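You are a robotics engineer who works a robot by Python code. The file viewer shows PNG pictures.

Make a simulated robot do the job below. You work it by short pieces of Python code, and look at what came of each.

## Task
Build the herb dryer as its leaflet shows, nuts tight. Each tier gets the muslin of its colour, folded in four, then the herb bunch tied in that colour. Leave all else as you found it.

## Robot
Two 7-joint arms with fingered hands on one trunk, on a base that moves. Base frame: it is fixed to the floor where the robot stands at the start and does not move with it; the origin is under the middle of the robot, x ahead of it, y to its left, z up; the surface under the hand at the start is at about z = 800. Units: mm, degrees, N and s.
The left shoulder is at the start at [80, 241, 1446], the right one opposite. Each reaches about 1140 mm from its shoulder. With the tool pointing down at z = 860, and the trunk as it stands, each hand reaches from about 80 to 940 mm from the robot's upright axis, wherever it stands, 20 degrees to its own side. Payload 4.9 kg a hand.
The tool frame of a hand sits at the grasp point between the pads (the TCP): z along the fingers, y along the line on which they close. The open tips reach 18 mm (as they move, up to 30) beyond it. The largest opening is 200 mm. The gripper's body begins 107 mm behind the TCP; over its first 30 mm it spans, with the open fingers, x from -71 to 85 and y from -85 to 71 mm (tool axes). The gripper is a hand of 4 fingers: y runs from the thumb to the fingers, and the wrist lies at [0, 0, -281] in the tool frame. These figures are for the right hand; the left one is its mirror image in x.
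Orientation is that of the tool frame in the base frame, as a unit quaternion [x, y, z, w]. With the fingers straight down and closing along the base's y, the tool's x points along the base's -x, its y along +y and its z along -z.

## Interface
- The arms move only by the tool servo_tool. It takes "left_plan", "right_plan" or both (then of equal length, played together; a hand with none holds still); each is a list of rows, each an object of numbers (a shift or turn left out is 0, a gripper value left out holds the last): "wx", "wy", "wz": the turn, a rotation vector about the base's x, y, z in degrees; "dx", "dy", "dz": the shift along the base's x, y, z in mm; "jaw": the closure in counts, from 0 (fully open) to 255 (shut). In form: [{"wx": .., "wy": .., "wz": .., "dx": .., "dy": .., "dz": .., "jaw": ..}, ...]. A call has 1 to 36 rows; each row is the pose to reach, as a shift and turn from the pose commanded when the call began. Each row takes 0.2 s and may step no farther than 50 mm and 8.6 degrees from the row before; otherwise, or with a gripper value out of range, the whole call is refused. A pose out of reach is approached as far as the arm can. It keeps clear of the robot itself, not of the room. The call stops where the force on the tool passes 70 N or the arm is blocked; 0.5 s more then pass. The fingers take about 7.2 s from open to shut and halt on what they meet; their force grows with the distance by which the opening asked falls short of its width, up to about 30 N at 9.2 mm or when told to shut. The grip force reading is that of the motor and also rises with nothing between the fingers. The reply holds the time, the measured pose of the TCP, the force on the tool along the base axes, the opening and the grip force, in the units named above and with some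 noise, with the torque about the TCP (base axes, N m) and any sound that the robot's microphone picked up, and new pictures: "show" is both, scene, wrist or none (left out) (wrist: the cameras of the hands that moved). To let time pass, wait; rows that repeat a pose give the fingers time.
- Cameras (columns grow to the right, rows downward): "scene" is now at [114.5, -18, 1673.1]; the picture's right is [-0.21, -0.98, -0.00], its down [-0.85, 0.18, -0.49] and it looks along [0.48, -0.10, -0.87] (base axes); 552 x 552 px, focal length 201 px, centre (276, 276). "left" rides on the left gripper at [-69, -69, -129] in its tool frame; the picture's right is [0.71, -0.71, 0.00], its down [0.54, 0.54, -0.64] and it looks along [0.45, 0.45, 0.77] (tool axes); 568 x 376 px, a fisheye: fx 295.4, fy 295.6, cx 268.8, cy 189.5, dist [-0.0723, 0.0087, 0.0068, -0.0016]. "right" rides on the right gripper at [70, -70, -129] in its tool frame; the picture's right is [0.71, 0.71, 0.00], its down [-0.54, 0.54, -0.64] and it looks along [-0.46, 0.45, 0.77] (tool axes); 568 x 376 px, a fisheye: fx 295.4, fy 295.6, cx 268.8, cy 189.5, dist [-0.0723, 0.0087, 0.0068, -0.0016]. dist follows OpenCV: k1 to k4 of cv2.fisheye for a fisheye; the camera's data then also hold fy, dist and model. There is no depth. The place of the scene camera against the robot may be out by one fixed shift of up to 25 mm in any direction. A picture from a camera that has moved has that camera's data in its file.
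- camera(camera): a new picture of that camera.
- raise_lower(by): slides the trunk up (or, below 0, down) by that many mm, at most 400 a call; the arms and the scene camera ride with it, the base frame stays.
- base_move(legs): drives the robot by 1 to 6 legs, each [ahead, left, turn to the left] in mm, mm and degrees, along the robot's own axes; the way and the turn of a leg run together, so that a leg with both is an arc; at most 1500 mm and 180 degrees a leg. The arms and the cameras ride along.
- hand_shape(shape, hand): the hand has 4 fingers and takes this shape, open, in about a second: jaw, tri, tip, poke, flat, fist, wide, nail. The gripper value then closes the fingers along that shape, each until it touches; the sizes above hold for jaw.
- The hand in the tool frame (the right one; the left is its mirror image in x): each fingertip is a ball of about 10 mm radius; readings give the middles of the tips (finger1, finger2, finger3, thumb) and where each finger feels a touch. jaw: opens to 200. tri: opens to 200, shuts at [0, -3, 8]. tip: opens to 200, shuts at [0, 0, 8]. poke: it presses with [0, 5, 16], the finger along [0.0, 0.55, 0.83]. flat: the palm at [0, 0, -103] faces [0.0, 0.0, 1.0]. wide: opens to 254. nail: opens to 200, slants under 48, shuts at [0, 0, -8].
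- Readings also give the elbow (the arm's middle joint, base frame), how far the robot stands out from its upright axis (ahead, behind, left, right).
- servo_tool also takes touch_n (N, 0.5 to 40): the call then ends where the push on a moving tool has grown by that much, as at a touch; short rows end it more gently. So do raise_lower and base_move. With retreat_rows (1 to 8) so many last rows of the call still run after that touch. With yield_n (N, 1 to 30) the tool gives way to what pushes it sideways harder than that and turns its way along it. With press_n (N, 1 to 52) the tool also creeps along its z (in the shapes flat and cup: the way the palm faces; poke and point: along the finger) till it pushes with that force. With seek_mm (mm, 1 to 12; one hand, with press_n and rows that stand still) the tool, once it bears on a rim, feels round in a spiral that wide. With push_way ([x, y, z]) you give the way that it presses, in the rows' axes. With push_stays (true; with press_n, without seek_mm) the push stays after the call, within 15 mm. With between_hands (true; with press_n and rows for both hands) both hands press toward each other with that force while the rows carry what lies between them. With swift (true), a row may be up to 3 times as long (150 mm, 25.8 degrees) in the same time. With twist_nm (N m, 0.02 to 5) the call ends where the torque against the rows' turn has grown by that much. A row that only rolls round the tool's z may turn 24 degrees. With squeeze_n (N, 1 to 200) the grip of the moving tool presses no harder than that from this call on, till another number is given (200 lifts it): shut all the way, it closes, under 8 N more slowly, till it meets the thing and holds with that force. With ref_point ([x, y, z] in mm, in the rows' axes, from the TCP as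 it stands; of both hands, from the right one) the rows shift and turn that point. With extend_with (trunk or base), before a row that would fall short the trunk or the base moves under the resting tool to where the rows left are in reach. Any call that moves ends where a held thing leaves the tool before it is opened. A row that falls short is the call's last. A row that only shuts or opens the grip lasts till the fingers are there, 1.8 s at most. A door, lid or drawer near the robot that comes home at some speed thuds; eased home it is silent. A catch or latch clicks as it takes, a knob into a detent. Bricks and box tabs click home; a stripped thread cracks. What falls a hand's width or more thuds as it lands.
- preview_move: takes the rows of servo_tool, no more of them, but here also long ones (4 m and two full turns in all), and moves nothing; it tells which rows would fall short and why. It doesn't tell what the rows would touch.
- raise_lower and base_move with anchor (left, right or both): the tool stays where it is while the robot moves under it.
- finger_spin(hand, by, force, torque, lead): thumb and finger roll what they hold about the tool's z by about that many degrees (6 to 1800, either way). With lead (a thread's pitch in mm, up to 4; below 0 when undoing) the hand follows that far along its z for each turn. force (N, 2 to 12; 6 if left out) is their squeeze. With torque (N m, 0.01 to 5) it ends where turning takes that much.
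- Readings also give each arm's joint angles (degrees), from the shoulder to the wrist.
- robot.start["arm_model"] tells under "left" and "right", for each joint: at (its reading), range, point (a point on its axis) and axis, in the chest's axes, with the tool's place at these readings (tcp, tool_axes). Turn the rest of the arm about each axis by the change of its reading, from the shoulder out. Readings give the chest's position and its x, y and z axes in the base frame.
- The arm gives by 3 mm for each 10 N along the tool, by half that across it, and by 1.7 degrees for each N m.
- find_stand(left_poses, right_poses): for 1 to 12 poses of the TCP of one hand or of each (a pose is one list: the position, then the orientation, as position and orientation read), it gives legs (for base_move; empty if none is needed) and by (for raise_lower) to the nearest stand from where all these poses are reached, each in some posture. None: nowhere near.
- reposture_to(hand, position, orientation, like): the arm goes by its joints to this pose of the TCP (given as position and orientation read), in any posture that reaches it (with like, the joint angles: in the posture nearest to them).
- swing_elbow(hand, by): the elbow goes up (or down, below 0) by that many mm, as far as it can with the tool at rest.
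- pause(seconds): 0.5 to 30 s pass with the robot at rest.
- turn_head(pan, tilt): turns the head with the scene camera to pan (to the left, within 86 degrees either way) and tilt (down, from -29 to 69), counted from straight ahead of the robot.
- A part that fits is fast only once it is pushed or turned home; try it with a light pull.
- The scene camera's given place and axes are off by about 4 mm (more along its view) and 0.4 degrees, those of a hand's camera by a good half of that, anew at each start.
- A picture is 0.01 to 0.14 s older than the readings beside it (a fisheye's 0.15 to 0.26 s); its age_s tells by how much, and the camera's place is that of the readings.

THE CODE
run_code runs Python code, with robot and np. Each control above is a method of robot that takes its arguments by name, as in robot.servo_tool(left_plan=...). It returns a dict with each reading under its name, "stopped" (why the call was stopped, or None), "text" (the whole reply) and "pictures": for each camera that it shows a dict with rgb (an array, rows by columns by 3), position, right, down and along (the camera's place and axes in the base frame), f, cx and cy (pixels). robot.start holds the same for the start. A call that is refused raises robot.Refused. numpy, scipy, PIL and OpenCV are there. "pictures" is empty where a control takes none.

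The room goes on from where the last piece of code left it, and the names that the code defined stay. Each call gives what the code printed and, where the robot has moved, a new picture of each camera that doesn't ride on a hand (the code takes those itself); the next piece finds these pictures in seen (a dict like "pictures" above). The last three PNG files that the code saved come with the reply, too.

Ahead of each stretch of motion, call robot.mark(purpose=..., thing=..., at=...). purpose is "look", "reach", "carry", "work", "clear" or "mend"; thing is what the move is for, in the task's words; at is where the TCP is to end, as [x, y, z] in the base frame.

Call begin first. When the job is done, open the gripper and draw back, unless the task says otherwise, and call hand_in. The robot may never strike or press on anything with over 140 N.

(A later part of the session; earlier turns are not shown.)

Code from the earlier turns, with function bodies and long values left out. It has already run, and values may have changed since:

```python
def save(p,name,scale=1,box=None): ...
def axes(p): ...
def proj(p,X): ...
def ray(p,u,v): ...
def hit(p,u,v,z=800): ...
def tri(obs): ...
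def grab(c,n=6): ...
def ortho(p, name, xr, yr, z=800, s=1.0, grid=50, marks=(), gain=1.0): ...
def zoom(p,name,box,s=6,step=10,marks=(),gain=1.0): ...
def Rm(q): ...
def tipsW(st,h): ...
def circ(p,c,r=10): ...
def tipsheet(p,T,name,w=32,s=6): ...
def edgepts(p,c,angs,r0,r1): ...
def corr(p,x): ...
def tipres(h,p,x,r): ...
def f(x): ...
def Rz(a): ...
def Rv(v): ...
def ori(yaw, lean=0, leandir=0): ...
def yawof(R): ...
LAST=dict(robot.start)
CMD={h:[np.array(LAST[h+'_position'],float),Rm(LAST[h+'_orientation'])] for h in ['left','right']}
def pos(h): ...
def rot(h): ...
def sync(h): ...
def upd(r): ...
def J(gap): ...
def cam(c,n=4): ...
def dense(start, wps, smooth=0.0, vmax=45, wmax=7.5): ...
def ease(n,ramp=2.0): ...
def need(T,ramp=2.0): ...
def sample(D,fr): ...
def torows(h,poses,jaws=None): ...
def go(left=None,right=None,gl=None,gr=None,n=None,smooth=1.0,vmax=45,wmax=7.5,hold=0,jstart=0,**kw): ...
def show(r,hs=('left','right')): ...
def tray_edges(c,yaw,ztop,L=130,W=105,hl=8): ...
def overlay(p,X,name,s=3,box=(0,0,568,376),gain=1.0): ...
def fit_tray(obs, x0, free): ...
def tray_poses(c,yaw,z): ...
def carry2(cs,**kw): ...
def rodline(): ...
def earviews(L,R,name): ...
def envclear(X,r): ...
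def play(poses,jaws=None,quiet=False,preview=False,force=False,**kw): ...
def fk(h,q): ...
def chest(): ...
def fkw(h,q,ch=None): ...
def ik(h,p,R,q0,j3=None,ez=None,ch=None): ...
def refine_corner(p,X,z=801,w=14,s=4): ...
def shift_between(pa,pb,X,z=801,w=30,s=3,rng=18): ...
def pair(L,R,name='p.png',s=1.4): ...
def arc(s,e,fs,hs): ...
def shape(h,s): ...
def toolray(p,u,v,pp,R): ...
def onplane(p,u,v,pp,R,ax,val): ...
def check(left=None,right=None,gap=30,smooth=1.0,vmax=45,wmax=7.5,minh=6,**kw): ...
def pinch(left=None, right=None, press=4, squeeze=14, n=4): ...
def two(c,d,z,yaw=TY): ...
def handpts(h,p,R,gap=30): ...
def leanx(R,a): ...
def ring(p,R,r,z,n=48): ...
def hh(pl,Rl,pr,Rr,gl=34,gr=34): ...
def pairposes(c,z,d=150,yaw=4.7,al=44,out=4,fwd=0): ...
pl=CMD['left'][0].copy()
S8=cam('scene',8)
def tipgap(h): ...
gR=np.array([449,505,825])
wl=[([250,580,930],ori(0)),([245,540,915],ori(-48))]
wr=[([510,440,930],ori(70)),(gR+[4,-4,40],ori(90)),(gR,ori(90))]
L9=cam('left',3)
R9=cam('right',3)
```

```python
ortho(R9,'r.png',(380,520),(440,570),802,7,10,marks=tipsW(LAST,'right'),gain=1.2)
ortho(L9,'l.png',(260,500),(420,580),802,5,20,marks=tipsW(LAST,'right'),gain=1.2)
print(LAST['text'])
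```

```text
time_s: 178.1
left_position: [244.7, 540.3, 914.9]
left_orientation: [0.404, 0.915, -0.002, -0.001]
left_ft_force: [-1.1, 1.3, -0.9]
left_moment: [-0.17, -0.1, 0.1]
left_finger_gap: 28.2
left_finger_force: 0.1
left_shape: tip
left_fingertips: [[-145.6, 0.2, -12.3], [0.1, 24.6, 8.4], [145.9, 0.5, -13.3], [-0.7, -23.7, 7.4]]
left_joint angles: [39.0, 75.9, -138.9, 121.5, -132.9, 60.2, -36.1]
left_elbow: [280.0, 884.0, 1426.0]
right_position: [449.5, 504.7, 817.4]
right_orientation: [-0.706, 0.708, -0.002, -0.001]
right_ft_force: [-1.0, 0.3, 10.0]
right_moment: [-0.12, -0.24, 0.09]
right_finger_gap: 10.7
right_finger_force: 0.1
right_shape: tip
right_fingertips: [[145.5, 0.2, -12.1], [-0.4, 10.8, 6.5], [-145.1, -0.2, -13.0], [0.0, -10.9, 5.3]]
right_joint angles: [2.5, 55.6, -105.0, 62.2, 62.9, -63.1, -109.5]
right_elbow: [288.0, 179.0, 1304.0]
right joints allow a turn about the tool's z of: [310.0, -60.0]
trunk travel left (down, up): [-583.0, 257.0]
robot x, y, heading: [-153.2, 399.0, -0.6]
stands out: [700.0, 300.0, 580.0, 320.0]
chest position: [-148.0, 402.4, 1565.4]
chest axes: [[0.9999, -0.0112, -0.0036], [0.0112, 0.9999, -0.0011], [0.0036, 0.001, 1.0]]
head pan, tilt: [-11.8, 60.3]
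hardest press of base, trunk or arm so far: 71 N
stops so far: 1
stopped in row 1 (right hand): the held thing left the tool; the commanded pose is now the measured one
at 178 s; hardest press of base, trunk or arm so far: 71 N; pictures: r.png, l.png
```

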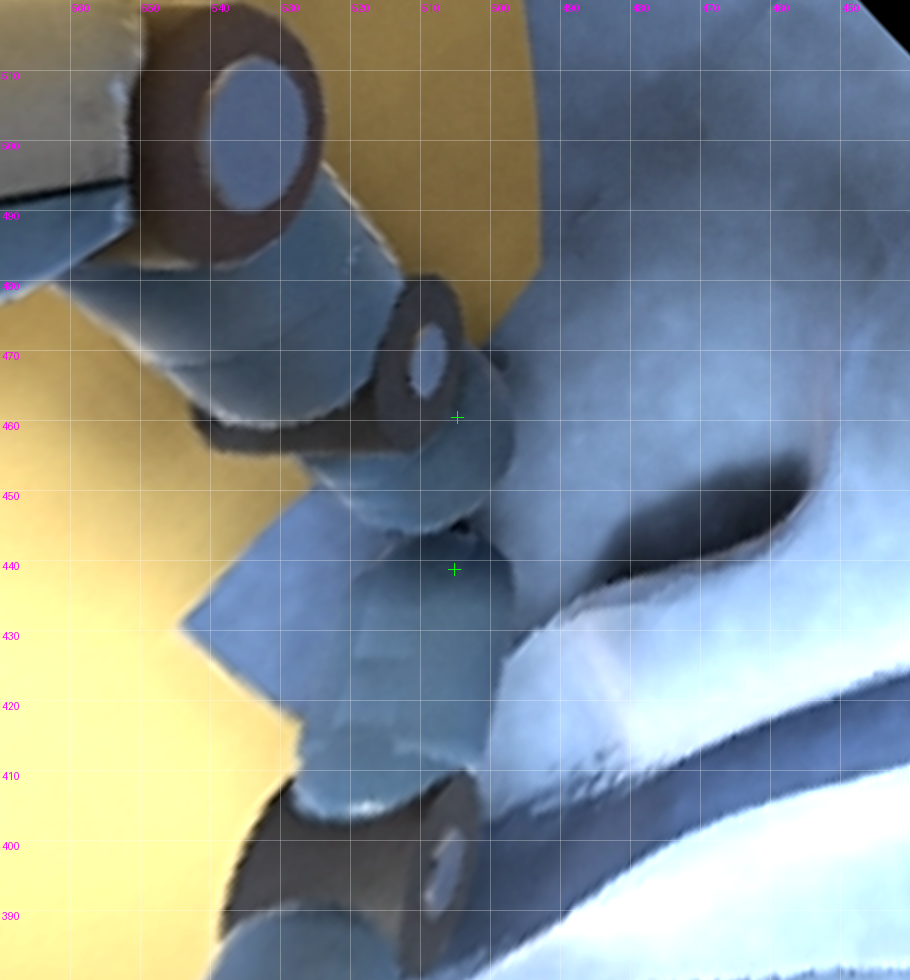

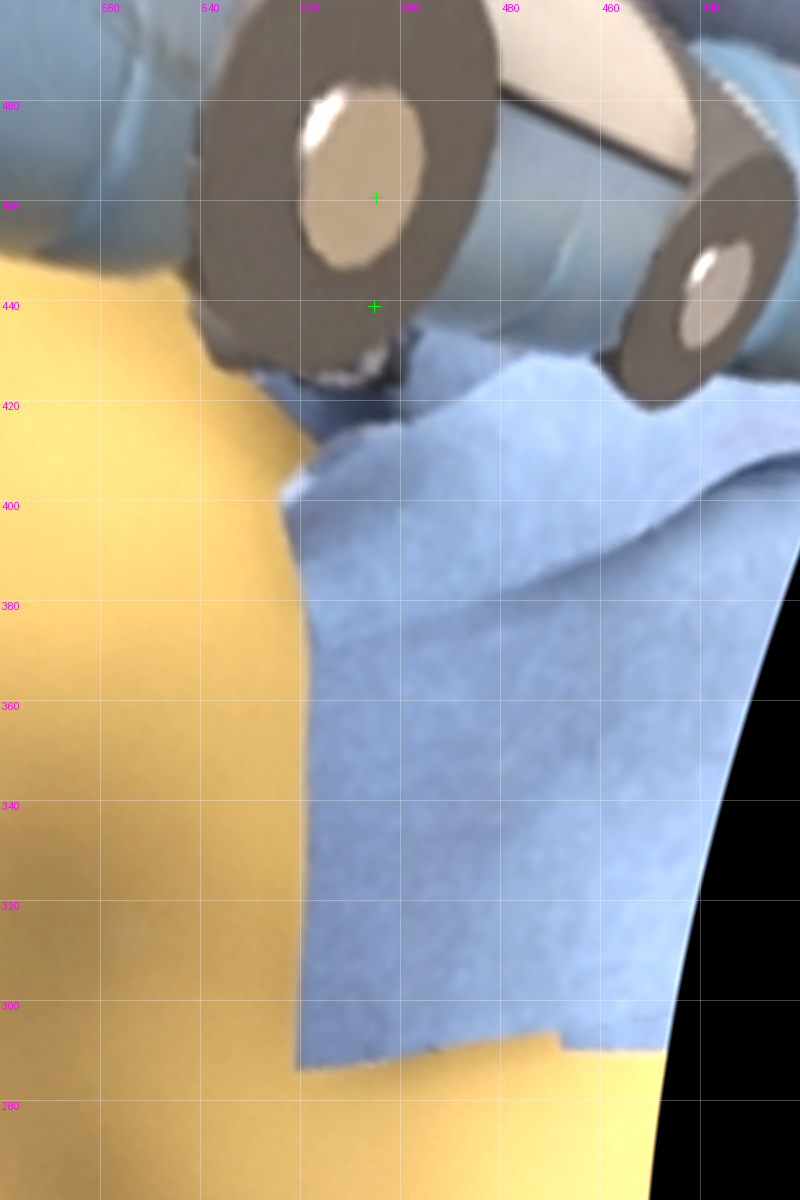

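```python
sync('right')
robot.mark(purpose='mend',thing='blue muslin',at=[540,520,820])
p=CMD['right'][0].copy()
wr=[(p+[90,14,1.5],None)]
check(None,wr,gap=20)
r=go(right=wr,vmax=10,press_n=5)
L9=cam('left',3); R9=cam('right',3); pair(L9,R9)
ortho(R9,'r.png',(330,620),(400,580),802,4,20,marks=tipsW(LAST,'right'),gain=1.1)
S8=cam('scene',6); ortho(S8,'o.png',(230,600),(280,580),802,3,20)
```

```text
clearance {'hands': (50, 0)}
t 180.6 stopped: None base [-153.2, 399.0, -0.6] chest z 1565.2
  right [539.3, 518.8, 822.9] yaw 89.8 z [-0.006 -0.006 -1.   ] F [0.3, -1.4, 3.9] gap 0.0 gf 12.1 elb [282.0, 268.0, 1318.0] J [-11, 57, -94, 35, 72, -61, -129]
at 181 s; hardest press of base, trunk or arm so far: 71 N; pictures: scene, p.png, r.png, o.png
```

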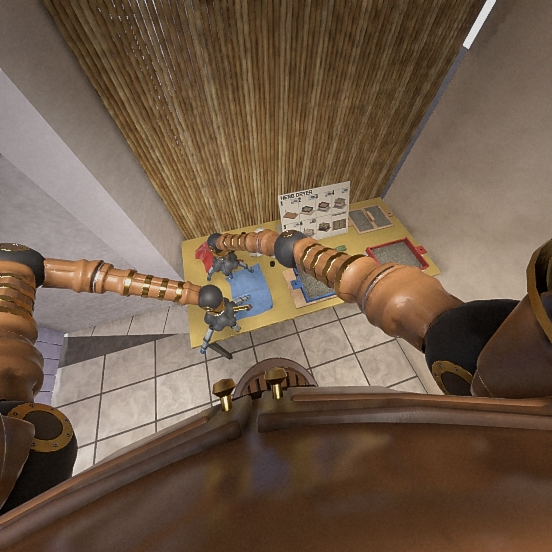

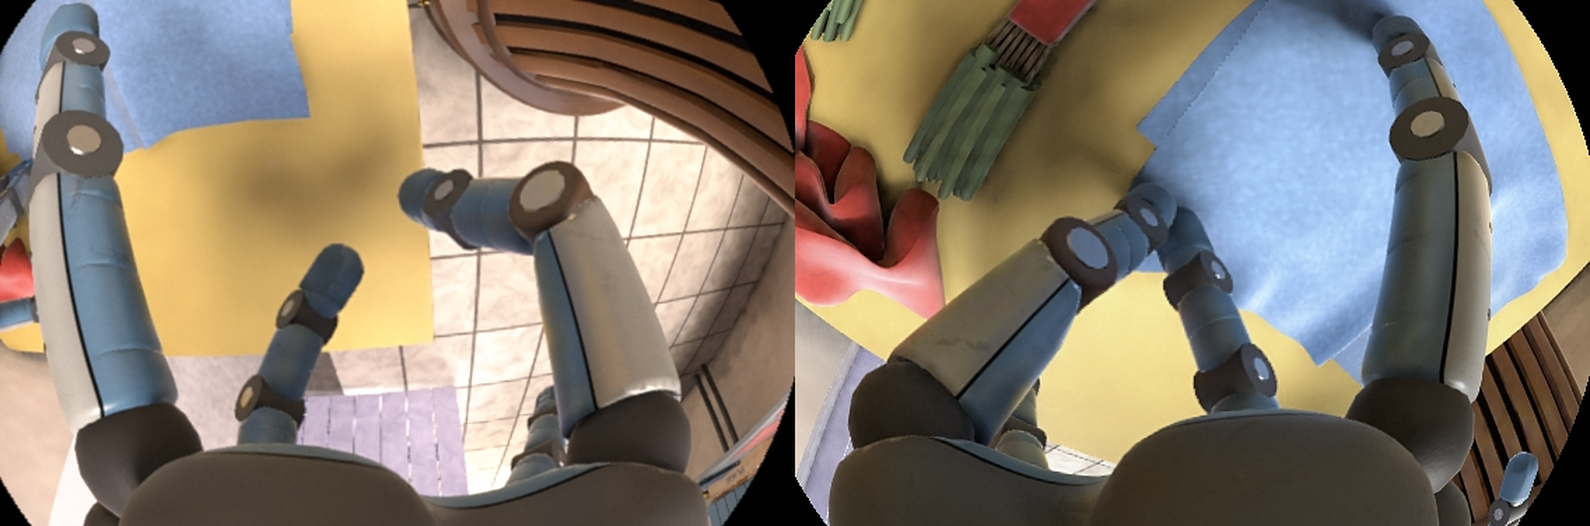

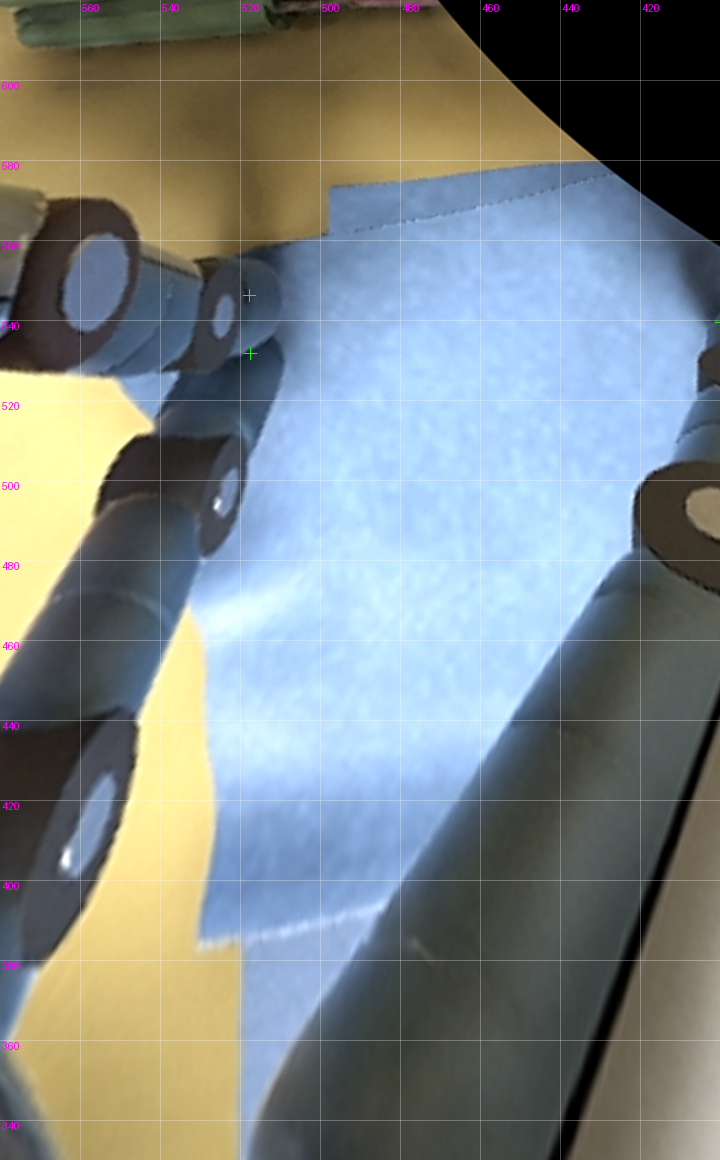

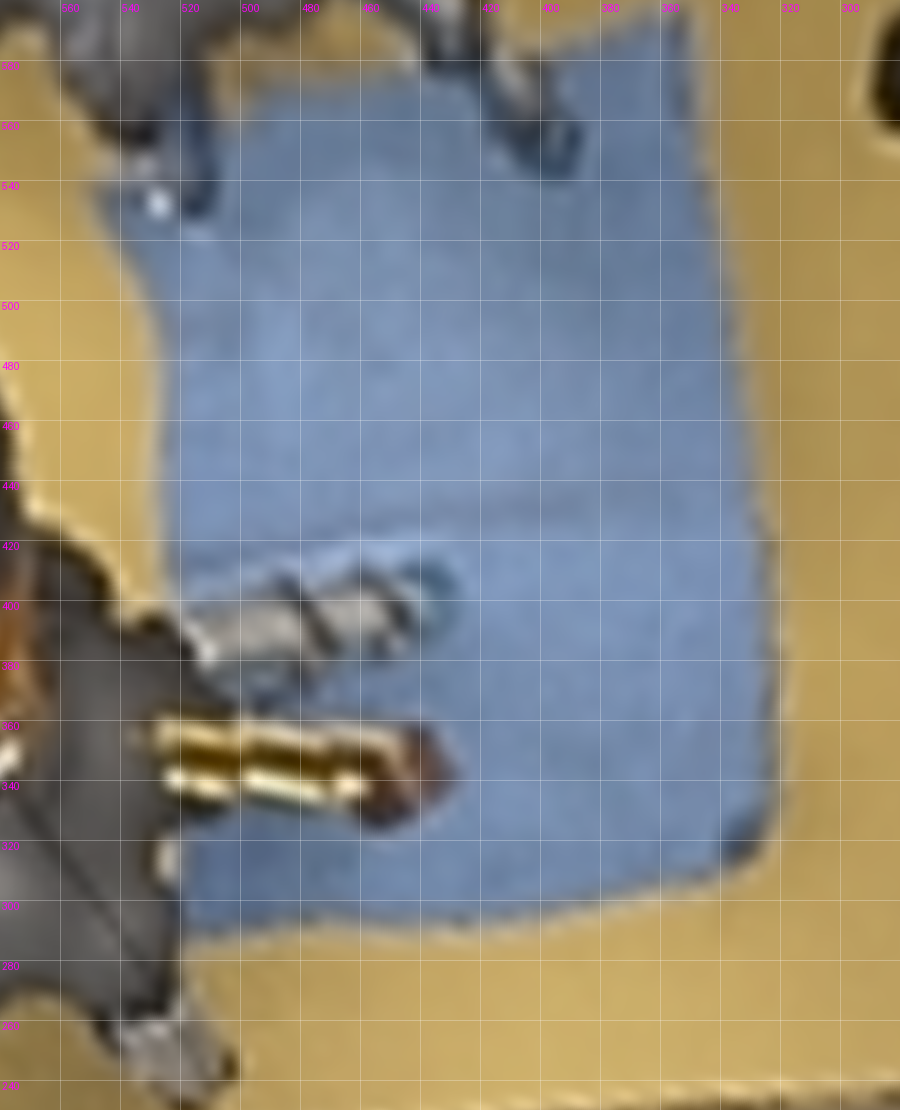

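```python
p=CMD['right'][0].copy()
robot.mark(purpose='mend',thing='blue muslin',at=[505,525,824])
wl=[([290,520,885],ori(-85))]; wr=[(p+[0,0,30],None),([515,515,880],ori(98))]
check(wl,wr,gap=32)
r=go(wl,wr,gl=33,gr=33,jstart=1,hold=1)
L9=cam('left',3); R9=cam('right',3)
ortho(R9,'r.png',(380,620),(420,600),802,4,20,marks=tipsW(LAST,'right'),gain=1.1)
ortho(L9,'l.png',(240,440),(420,600),802,4,20,marks=tipsW(LAST,'left'),gain=1.1)
```

```text
clearance {'hands': (81, 40)}
t 182.4 stopped: None base [-153.2, 399.0, -0.6] chest z 1565.0
  left [290.0, 520.6, 885.0] yaw -84.8 z [-0.004 -0.002 -1.   ] F [-1.8, 1.2, 0.5] gap 32.6 gf 0.1 elb [299.0, 849.0, 1419.0] J [34, 75, -138, 113, -128, 56, -77]
  right [515.6, 514.3, 878.7] yaw 97.9 z [ 0.003  0.    -1.   ] F [2.2, 0.4, -1.1] gap 33.5 gf 0.1 elb [308.0, 193.0, 1335.0] J [0, 60, -99, 58, 67, -67, -124]
at 182 s; hardest press of base, trunk or arm so far: 71 N; pictures: scene, r.png, l.png
```

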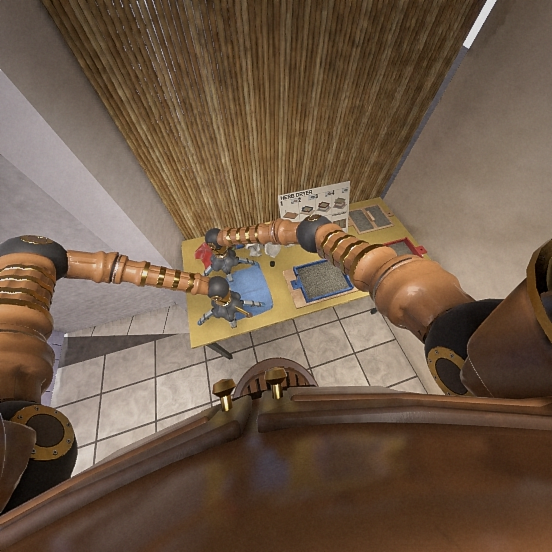

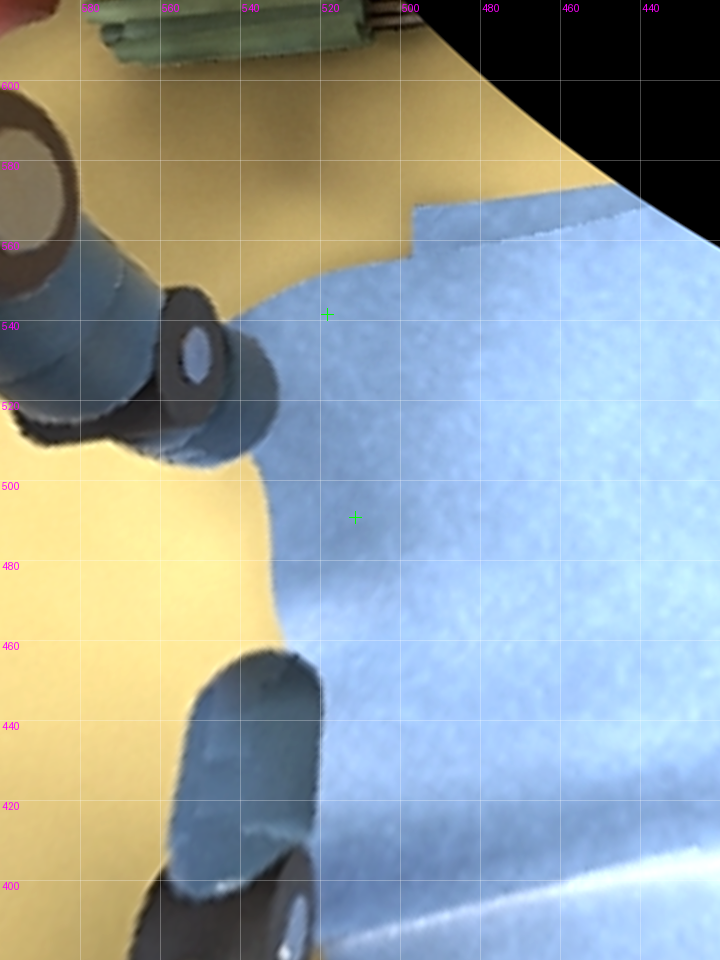

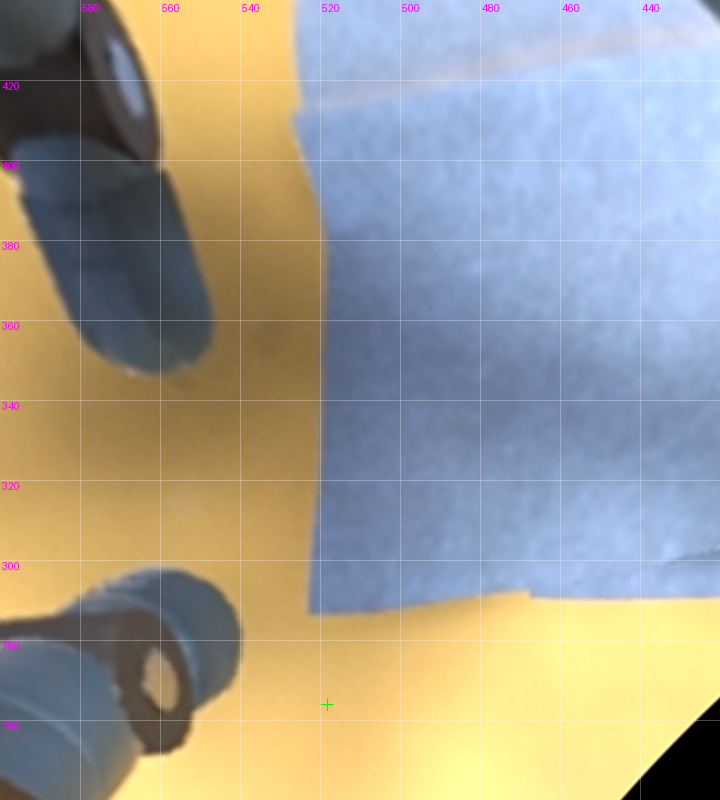

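```python
gL=np.array([325.5,506,824.5]); gR=np.array([507,523.5,824.5])
wl=[(gL+[0,0,25],ori(-91)),(gL,ori(-91))]; wr=[(gR+[0,0,25],ori(102)),(gR,ori(102))]
check(wl,wr,gap=33)
go(wl,wr,vmax=16,quiet=True)
def pinch(left=None,right=None,press=4,squeeze=12,n=4,dz=1.5):
    hs=[h for h,s in(('left',left),('right',right)) if s is not None]; sh={'left':left,'right':right}
    r=go(**{h:[(CMD[h][0]-[0,0,dz],None)] for h in hs},n=4,press_n=press,quiet=True)
    print('pressed',[(LAST[h+'_position'][2],LAST[h+'_ft_force'][2]) for h in hs])
    r=go(**{h:[(CMD[h][0]+np.array(sh[h],float),None)] for h in hs},gl=0 if left is not None else None,gr=0 if right is not None else None,n=n,hold=3,press_n=press,squeeze_n=squeeze)
    print('tip gaps',[(h,tipgap(h),LAST[h+'_fingertips'][1][2]) for h in hs])
    return r
r=pinch([2,0,0],[-2,0,0],press=5)
L9=cam('left',2); R9=cam('right',2); pair(L9,R9)
```

```text
clearance {'hands': (37, 40)}
pressed [(819.7, 6.6), (819.4, 6.4)]
t 189.0 stopped: None base [-153.2, 399.0, -0.6] chest z 1565.0
  left [327.4, 505.8, 821.0] yaw -90.6 z [-0.009 -0.006 -1.   ] F [-0.9, 0.2, 4.9] gap 0.0 gf 12.3 elb [292.0, 821.0, 1372.0] J [31, 68, -136, 99, -126, 53, -91]
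  right [506.4, 523.5, 819.8] yaw 101.9 z [ 0.003  0.003 -1.   ] F [2.8, -0.4, 4.9] gap 0.0 gf 12.4 elb [286.0, 233.0, 1310.0] J [-6, 56, -98, 46, 68, -62, -132]
tip gaps [('left', 19.3, 9.5), ('right', 19.4, 7.6)]
at 189 s; hardest press of base, trunk or arm so far: 71 N; pictures: scene, p.png
```

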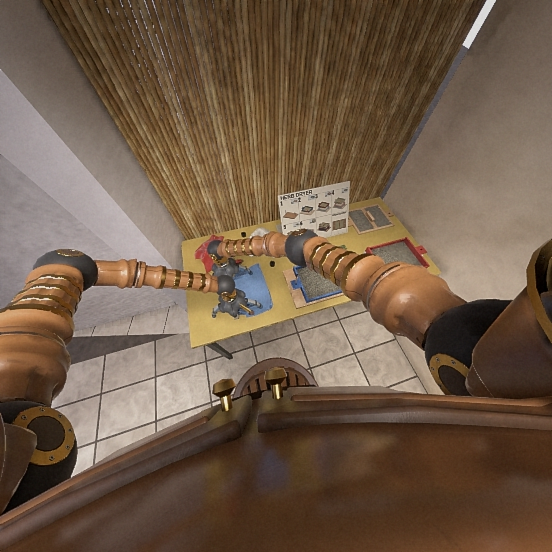

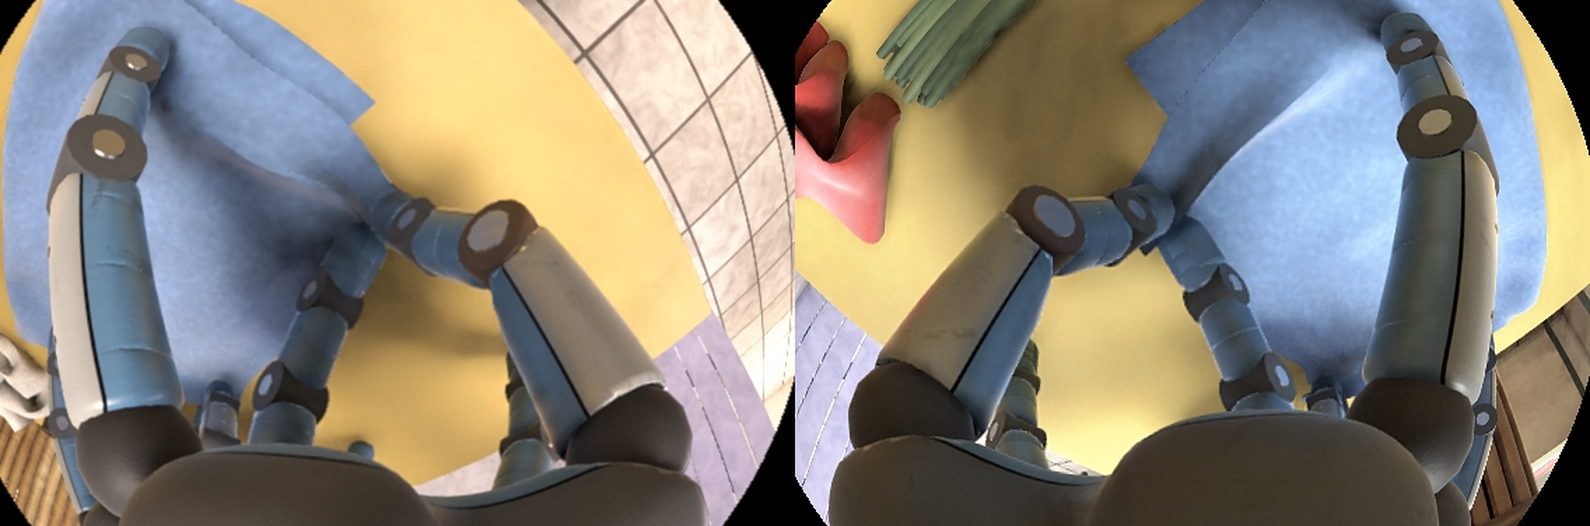

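```python
def nf(c,d,z,yaw=6):
    e=Rz(yaw)[:,0]; c=np.array([c[0],c[1],z],float); return c-e*d/2,c+e*d/2
robot.mark(purpose='work',thing='blue muslin',at=[352,285,1008])
P=[nf([419,508],184,865,5.5),nf([430,440],194,960),nf([443,350],198,1005),nf([450,296],198,1008)]
wl=[(p[0],ori(-86)) for p in P]; wr=[(p[1],ori(98)) for p in P]
check(wl,wr,gap=0)
r=go(wl,wr,vmax=20,hold=2); print(tipgap('left'),tipgap('right'))
L9=cam('left',3); R9=cam('right',3); pair(L9,R9)
S8=cam('scene',6); ortho(S8,'o.png',(230,620),(260,580),802,3,20)
ortho(R9,'r.png',(230,620),(260,580),802,3,20)
```

```text
clearance {'hands': (33, 0)}
t 193.2 stopped: None base [-153.2, 399.0, -0.6] chest z 1565.1
  left [352.9, 284.6, 1007.0] yaw -86.0 z [ 0.004  0.007 -1.   ] F [1.7, 2.3, -0.4] gap 0.0 gf 11.3 elb [360.0, 670.0, 1442.0] J [10, 76, -114, 101, -110, 71, -78]
  right [546.9, 304.3, 1005.5] yaw 98.4 z [ 0.005  0.003 -1.   ] F [-0.8, 0.6, 0.5] gap 0.0 gf 11.6 elb [300.0, -18.0, 1396.0] J [30, 69, -102, 85, 69, -77, -129]
19.3 19.5
at 193 s; hardest press of base, trunk or arm so far: 71 N; pictures: scene, p.png, o.png, r.png
```

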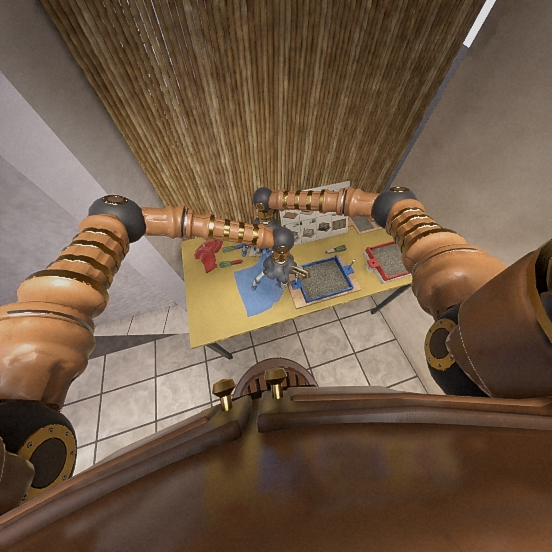

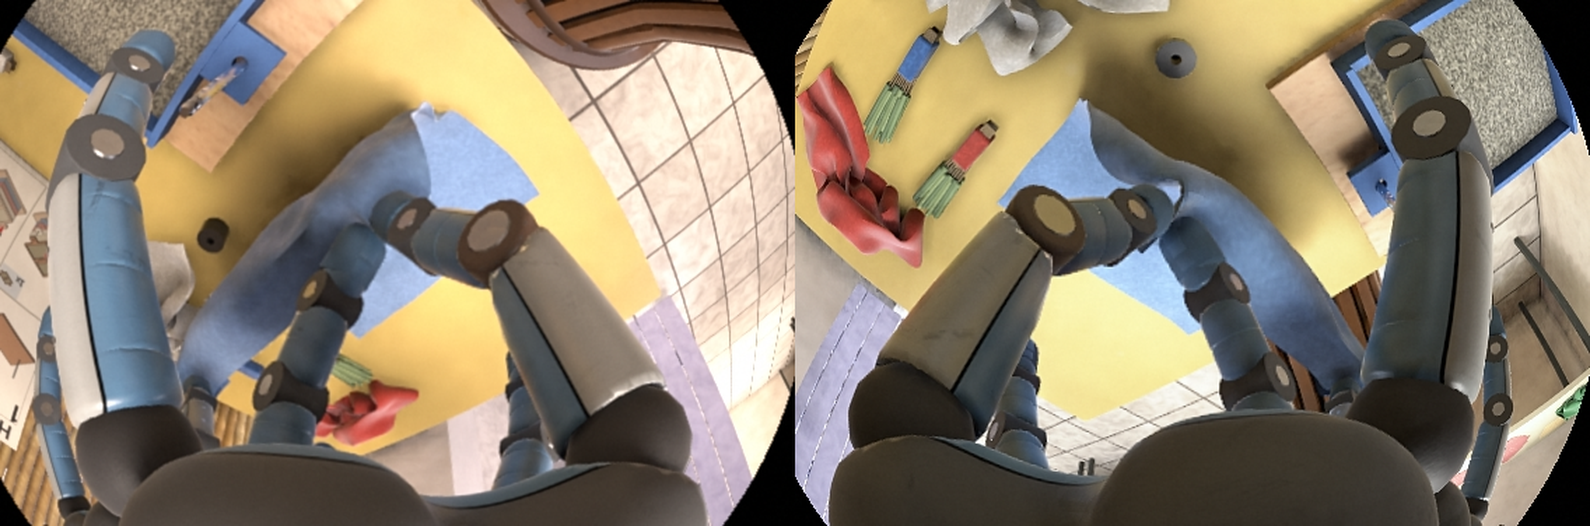

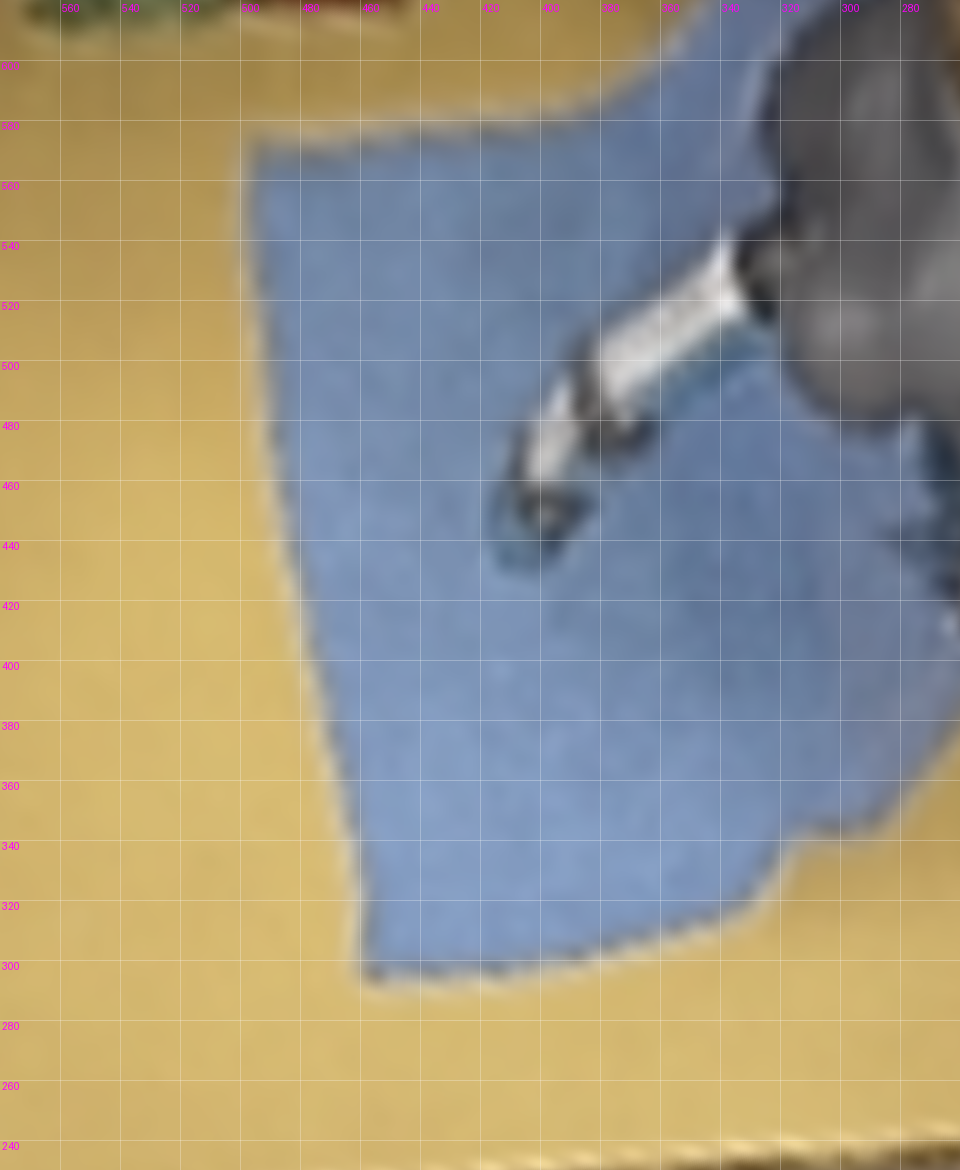

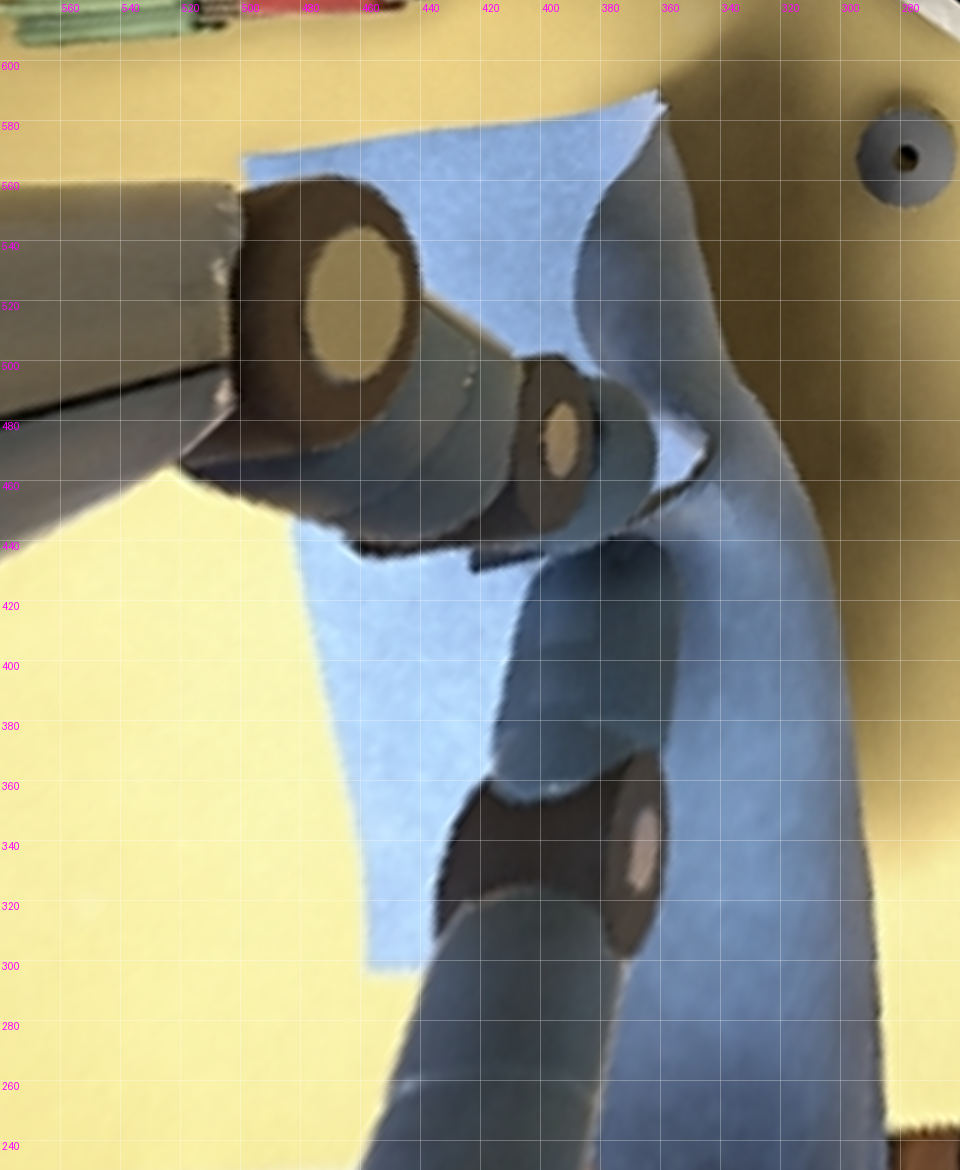

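```python
P=[nf([462,262],197,976,8.5)]
wl=[(p[0],ori(-82)) for p in P]; wr=[(p[1],ori(98.5)) for p in P]
check(wl,wr,gap=0)
r=go(wl,wr,vmax=14,hold=1,quiet=True)
L9=cam('left',2); R9=cam('right',2); pair(L9,R9,'p0.png')
robot.mark(purpose='work',thing='blue muslin',at=[337,448,828])
P=[nf([453,325],197,962,8.5),nf([438,425],196,880,8.5),nf([433,460],196,829,8.5)]
wl=[(p[0],ori(-82)) for p in P]; wr=[(p[1],ori(98.5)) for p in P]
check(wl,wr,gap=0)
r=go(wl,wr,vmax=15,hold=1); print(tipgap('left'),tipgap('right'))
L9=cam('left',3); R9=cam('right',3); pair(L9,R9)
S8=cam('scene',6); ortho(S8,'o.png',(230,620),(260,580),802,3,20)
```

```text
clearance {'hands': (51, 19)}
clearance {'hands': (50, 21), 'Lrodl': (9, 9)}
t 199.1 stopped: None base [-153.2, 399.0, -0.6] chest z 1564.9
  left [336.7, 446.0, 826.9] yaw -81.7 z [ 0.007  0.008 -1.   ] F [1.3, 1.4, -0.7] gap 0.0 gf 11.9 elb [305.0, 775.0, 1358.0] J [25, 66, -131, 96, -125, 57, -80]
  right [528.8, 473.6, 825.6] yaw 98.4 z [ 0. -0. -1.] F [-0.9, -0.2, -2.2] gap 0.0 gf 12.0 elb [292.0, 193.0, 1310.0] J [0, 56, -98, 50, 66, -63, -132]
19.8 20.0
at 199 s; hardest press of base, trunk or arm so far: 71 N; pictures: scene, p0.png, p.png, o.png
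```

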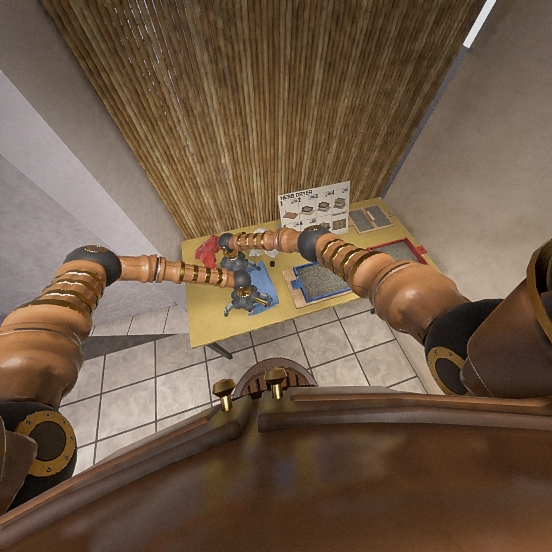

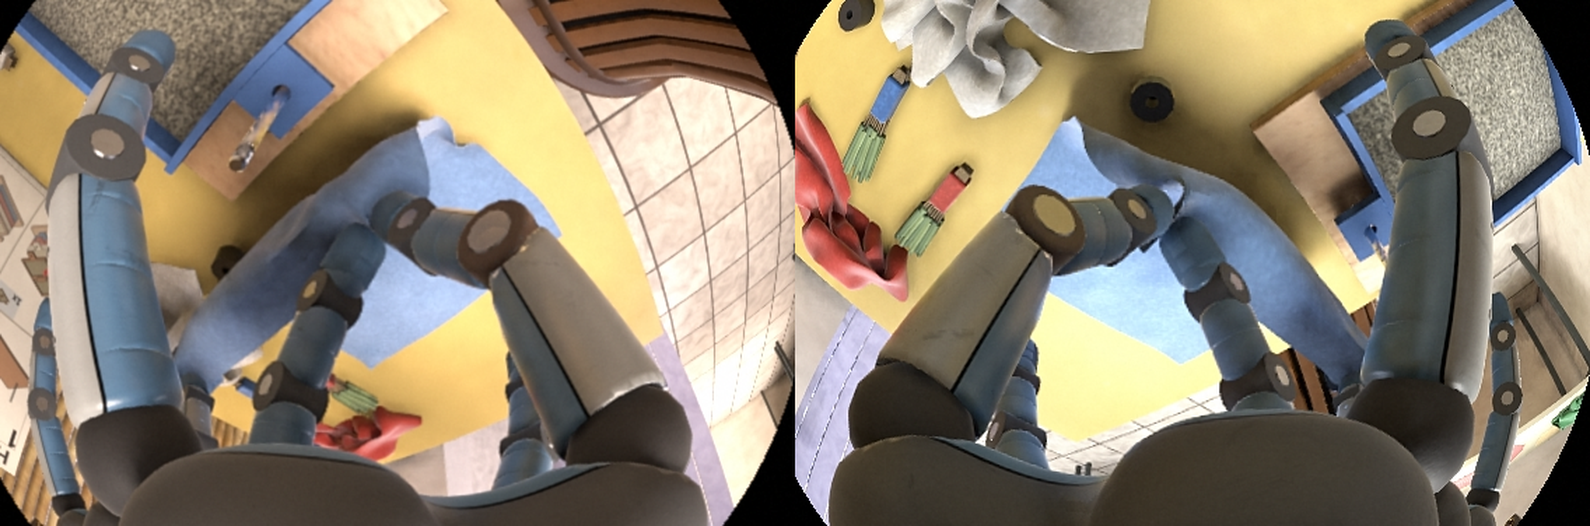

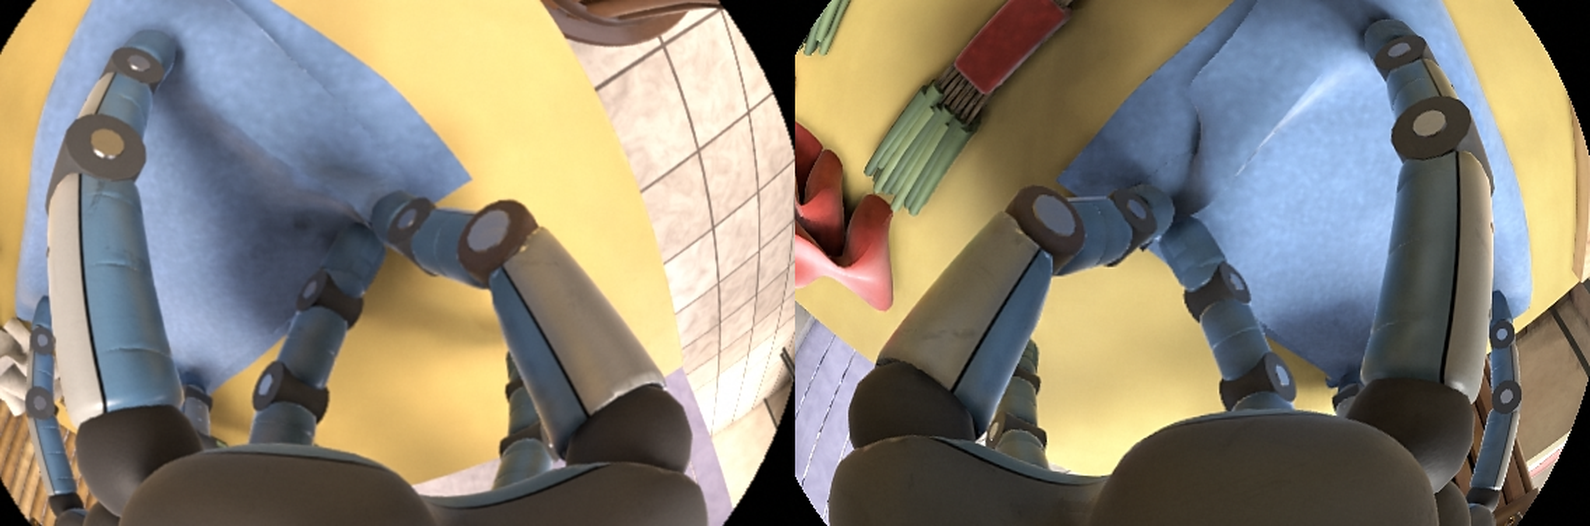

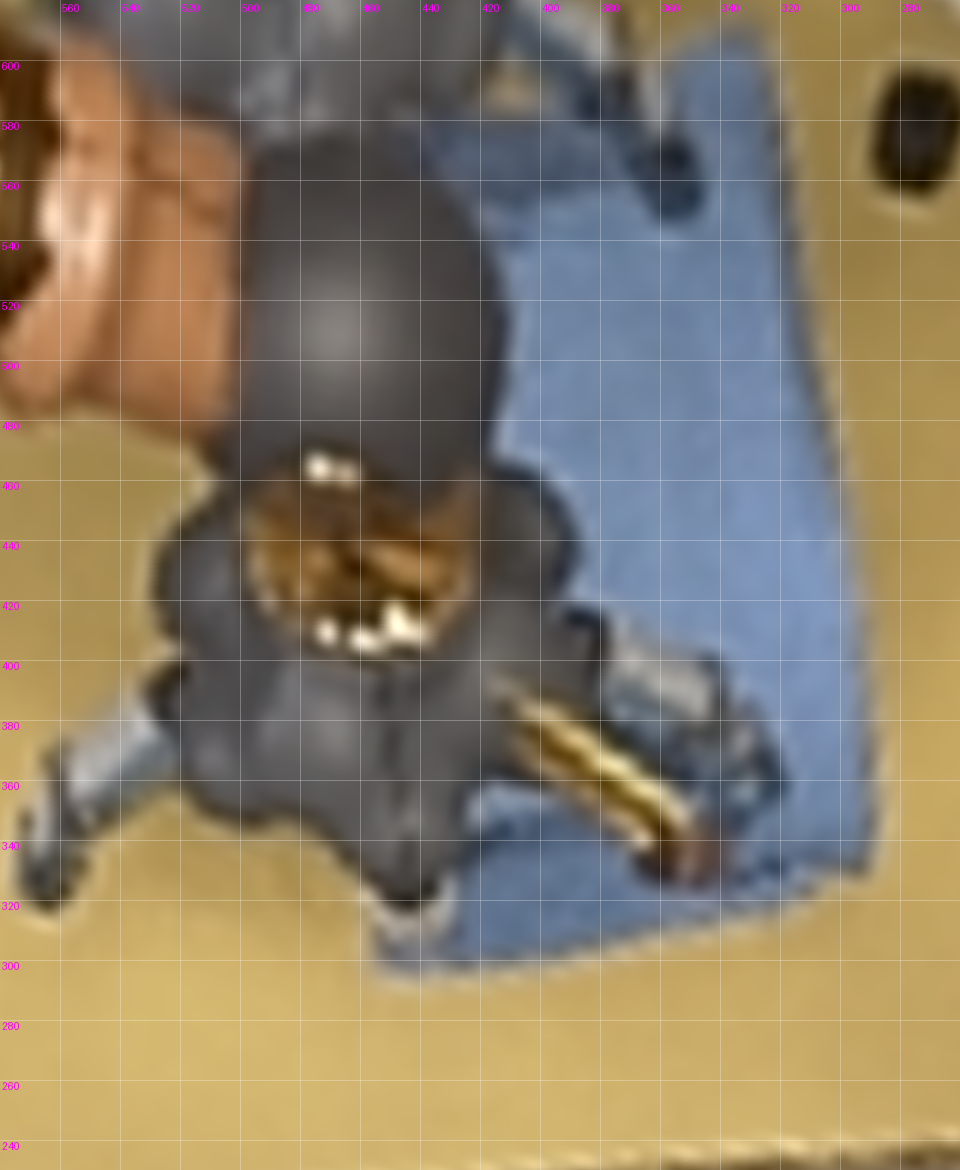

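```python
def spread(left=None,right=None,gap=40,press=3,dz=5):
    hs=[h for h,s in(('left',left),('right',right)) if s is not None]; sh={'left':left,'right':right}
    go(**{h:[(CMD[h][0]-[0,0,dz],None)] for h in hs},n=3,press_n=press,quiet=True)
    print('pressed',[(LAST[h+'_position'][2],LAST[h+'_ft_force'][2]) for h in hs])
    return go(**{h:[(CMD[h][0]+np.array(sh[h],float),None)] for h in hs},gl=gap if left is not None else None,gr=gap if right is not None else None,n=4,hold=1,press_n=press)
e=Rz(8.5)[:,0]
spread(-e*16,e*16,gap=38)
pl,pr=CMD['left'][0].copy(),CMD['right'][0].copy()
robot.mark(purpose='reach',thing='blue muslin',at=[433,460,824])
wl=[(pl+[0,0,55],None),([310,590,950],ori(-20)),([370,600,950],ori(48))]; wr=[(pr+[0,0,55],None),([545,400,970],ori(80)),([490,300,1000],ori(48))]
check(wl,wr,gap=40)
r=go(wl,wr,hold=1,gl=44,gr=44,jstart=3)
L9=cam('left',4); R9=cam('right',4); pair(L9,R9)
S8=cam('scene',6); ortho(S8,'o.png',(260,630),(260,540),803,3,20)
ortho(R9,'r.png',(260,630),(260,540),803,3,20)
```

```text
pressed [(822.0, 8.5), (820.5, 10.0)]
t 201.8 stopped: None base [-153.2, 399.0, -0.6] chest z 1564.9
  left [320.2, 443.5, 819.2] yaw -81.7 z [ 0.004  0.007 -1.   ] F [0.2, 0.3, -0.2] gap 38.0 gf 0.1 elb [301.0, 772.0, 1351.0] J [25, 65, -132, 97, -127, 57, -78]
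  right [545.0, 476.1, 816.8] yaw 98.4 z [ 0.003  0.    -1.   ] F [-0.5, -0.7, -0.8] gap 35.1 gf 3.5 elb [288.0, 219.0, 1309.0] J [-4, 56, -95, 42, 68, -62, -136]
clearance {'hands': (53, 15)}
t 203.0 stopped: stopped in row 3 (right hand): the held thing left the tool; the commanded pose is now the measured one base [-153.2, 399.0, -0.6] chest z 1564.9
  left [320.0, 454.8, 867.0] yaw -77.3 z [ 0.002  0.003 -1.   ] F [-1.9, 0.2, -1.0] gap 39.0 gf 0.1 elb [306.0, 799.0, 1379.0] J [28, 69, -131, 104, -126, 60, -73]
  right [544.8, 471.2, 846.5] yaw 97.4 z [ 0.003  0.    -1.   ] F [1.5, -0.4, -2.3] gap 37.4 gf 0.1 elb [298.0, 189.0, 1318.0] J [1, 57, -96, 50, 66, -65, -132]
   > stopped in row 3 (right hand): the held thing left the tool; the commanded pose is now the measured one
Traceback (most recent call last):
  File "code73", line 13, in <module>
    r=go(wl,wr,hold=1,gl=44,gr=44,jstart=3)
  File "code8", line 60, in go
    return play(poses,jaws,**kw)
  File "code23", line 31, in play
    if short or (r['stopped'] and not (kw.get('touch_n') or kw.get('twist_nm') or kw.get('seek_mm'))): raise RuntimeError('move ended early')
                                                                                                       ^^^^^^^^^^^^^^^^^^^^^^^^^^^^^^^^^^^^^^
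RuntimeError: move ended early
at 203 s; hardest press of base, trunk or arm so far: 71 N; pictures: scene
```

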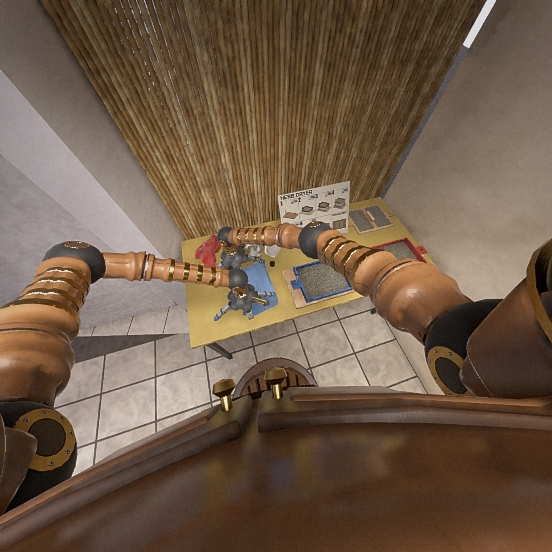

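```python
wl=[([310,590,950],ori(-20)),([370,600,950],ori(48))]; wr=[([545,400,970],ori(80)),([490,300,1000],ori(48))]
check(wl,wr,gap=40)
r=go(wl,wr,hold=1,gl=44,gr=44)
L9=cam('left',4); R9=cam('right',4); pair(L9,R9)
S8=cam('scene',6); ortho(S8,'o.png',(260,630),(260,540),803,3,20)
ortho(R9,'r.png',(260,630),(260,540),803,3,20)
```

```text
clearance {'hands': (54, 12)}
t 207.2 stopped: None base [-153.2, 399.0, -0.6] chest z 1564.9
  left [370.4, 600.1, 950.0] yaw 48.0 z [-0.003 -0.003 -1.   ] F [-1.9, 0.6, -0.9] gap 44.5 gf 0.0 elb [140.0, 941.0, 1306.0] J [61, 57, -114, 112, -130, 83, 19]
  right [489.3, 299.3, 1000.8] yaw 47.8 z [ 0.003 -0.003 -1.   ] F [0.4, 1.1, -1.0] gap 43.8 gf 0.1 elb [253.0, -42.0, 1335.0] J [37, 60, -98, 95, 59, -86, -77]
at 207 s; hardest press of base, trunk or arm so far: 71 N; pictures: scene, p.png, o.png, r.png
```

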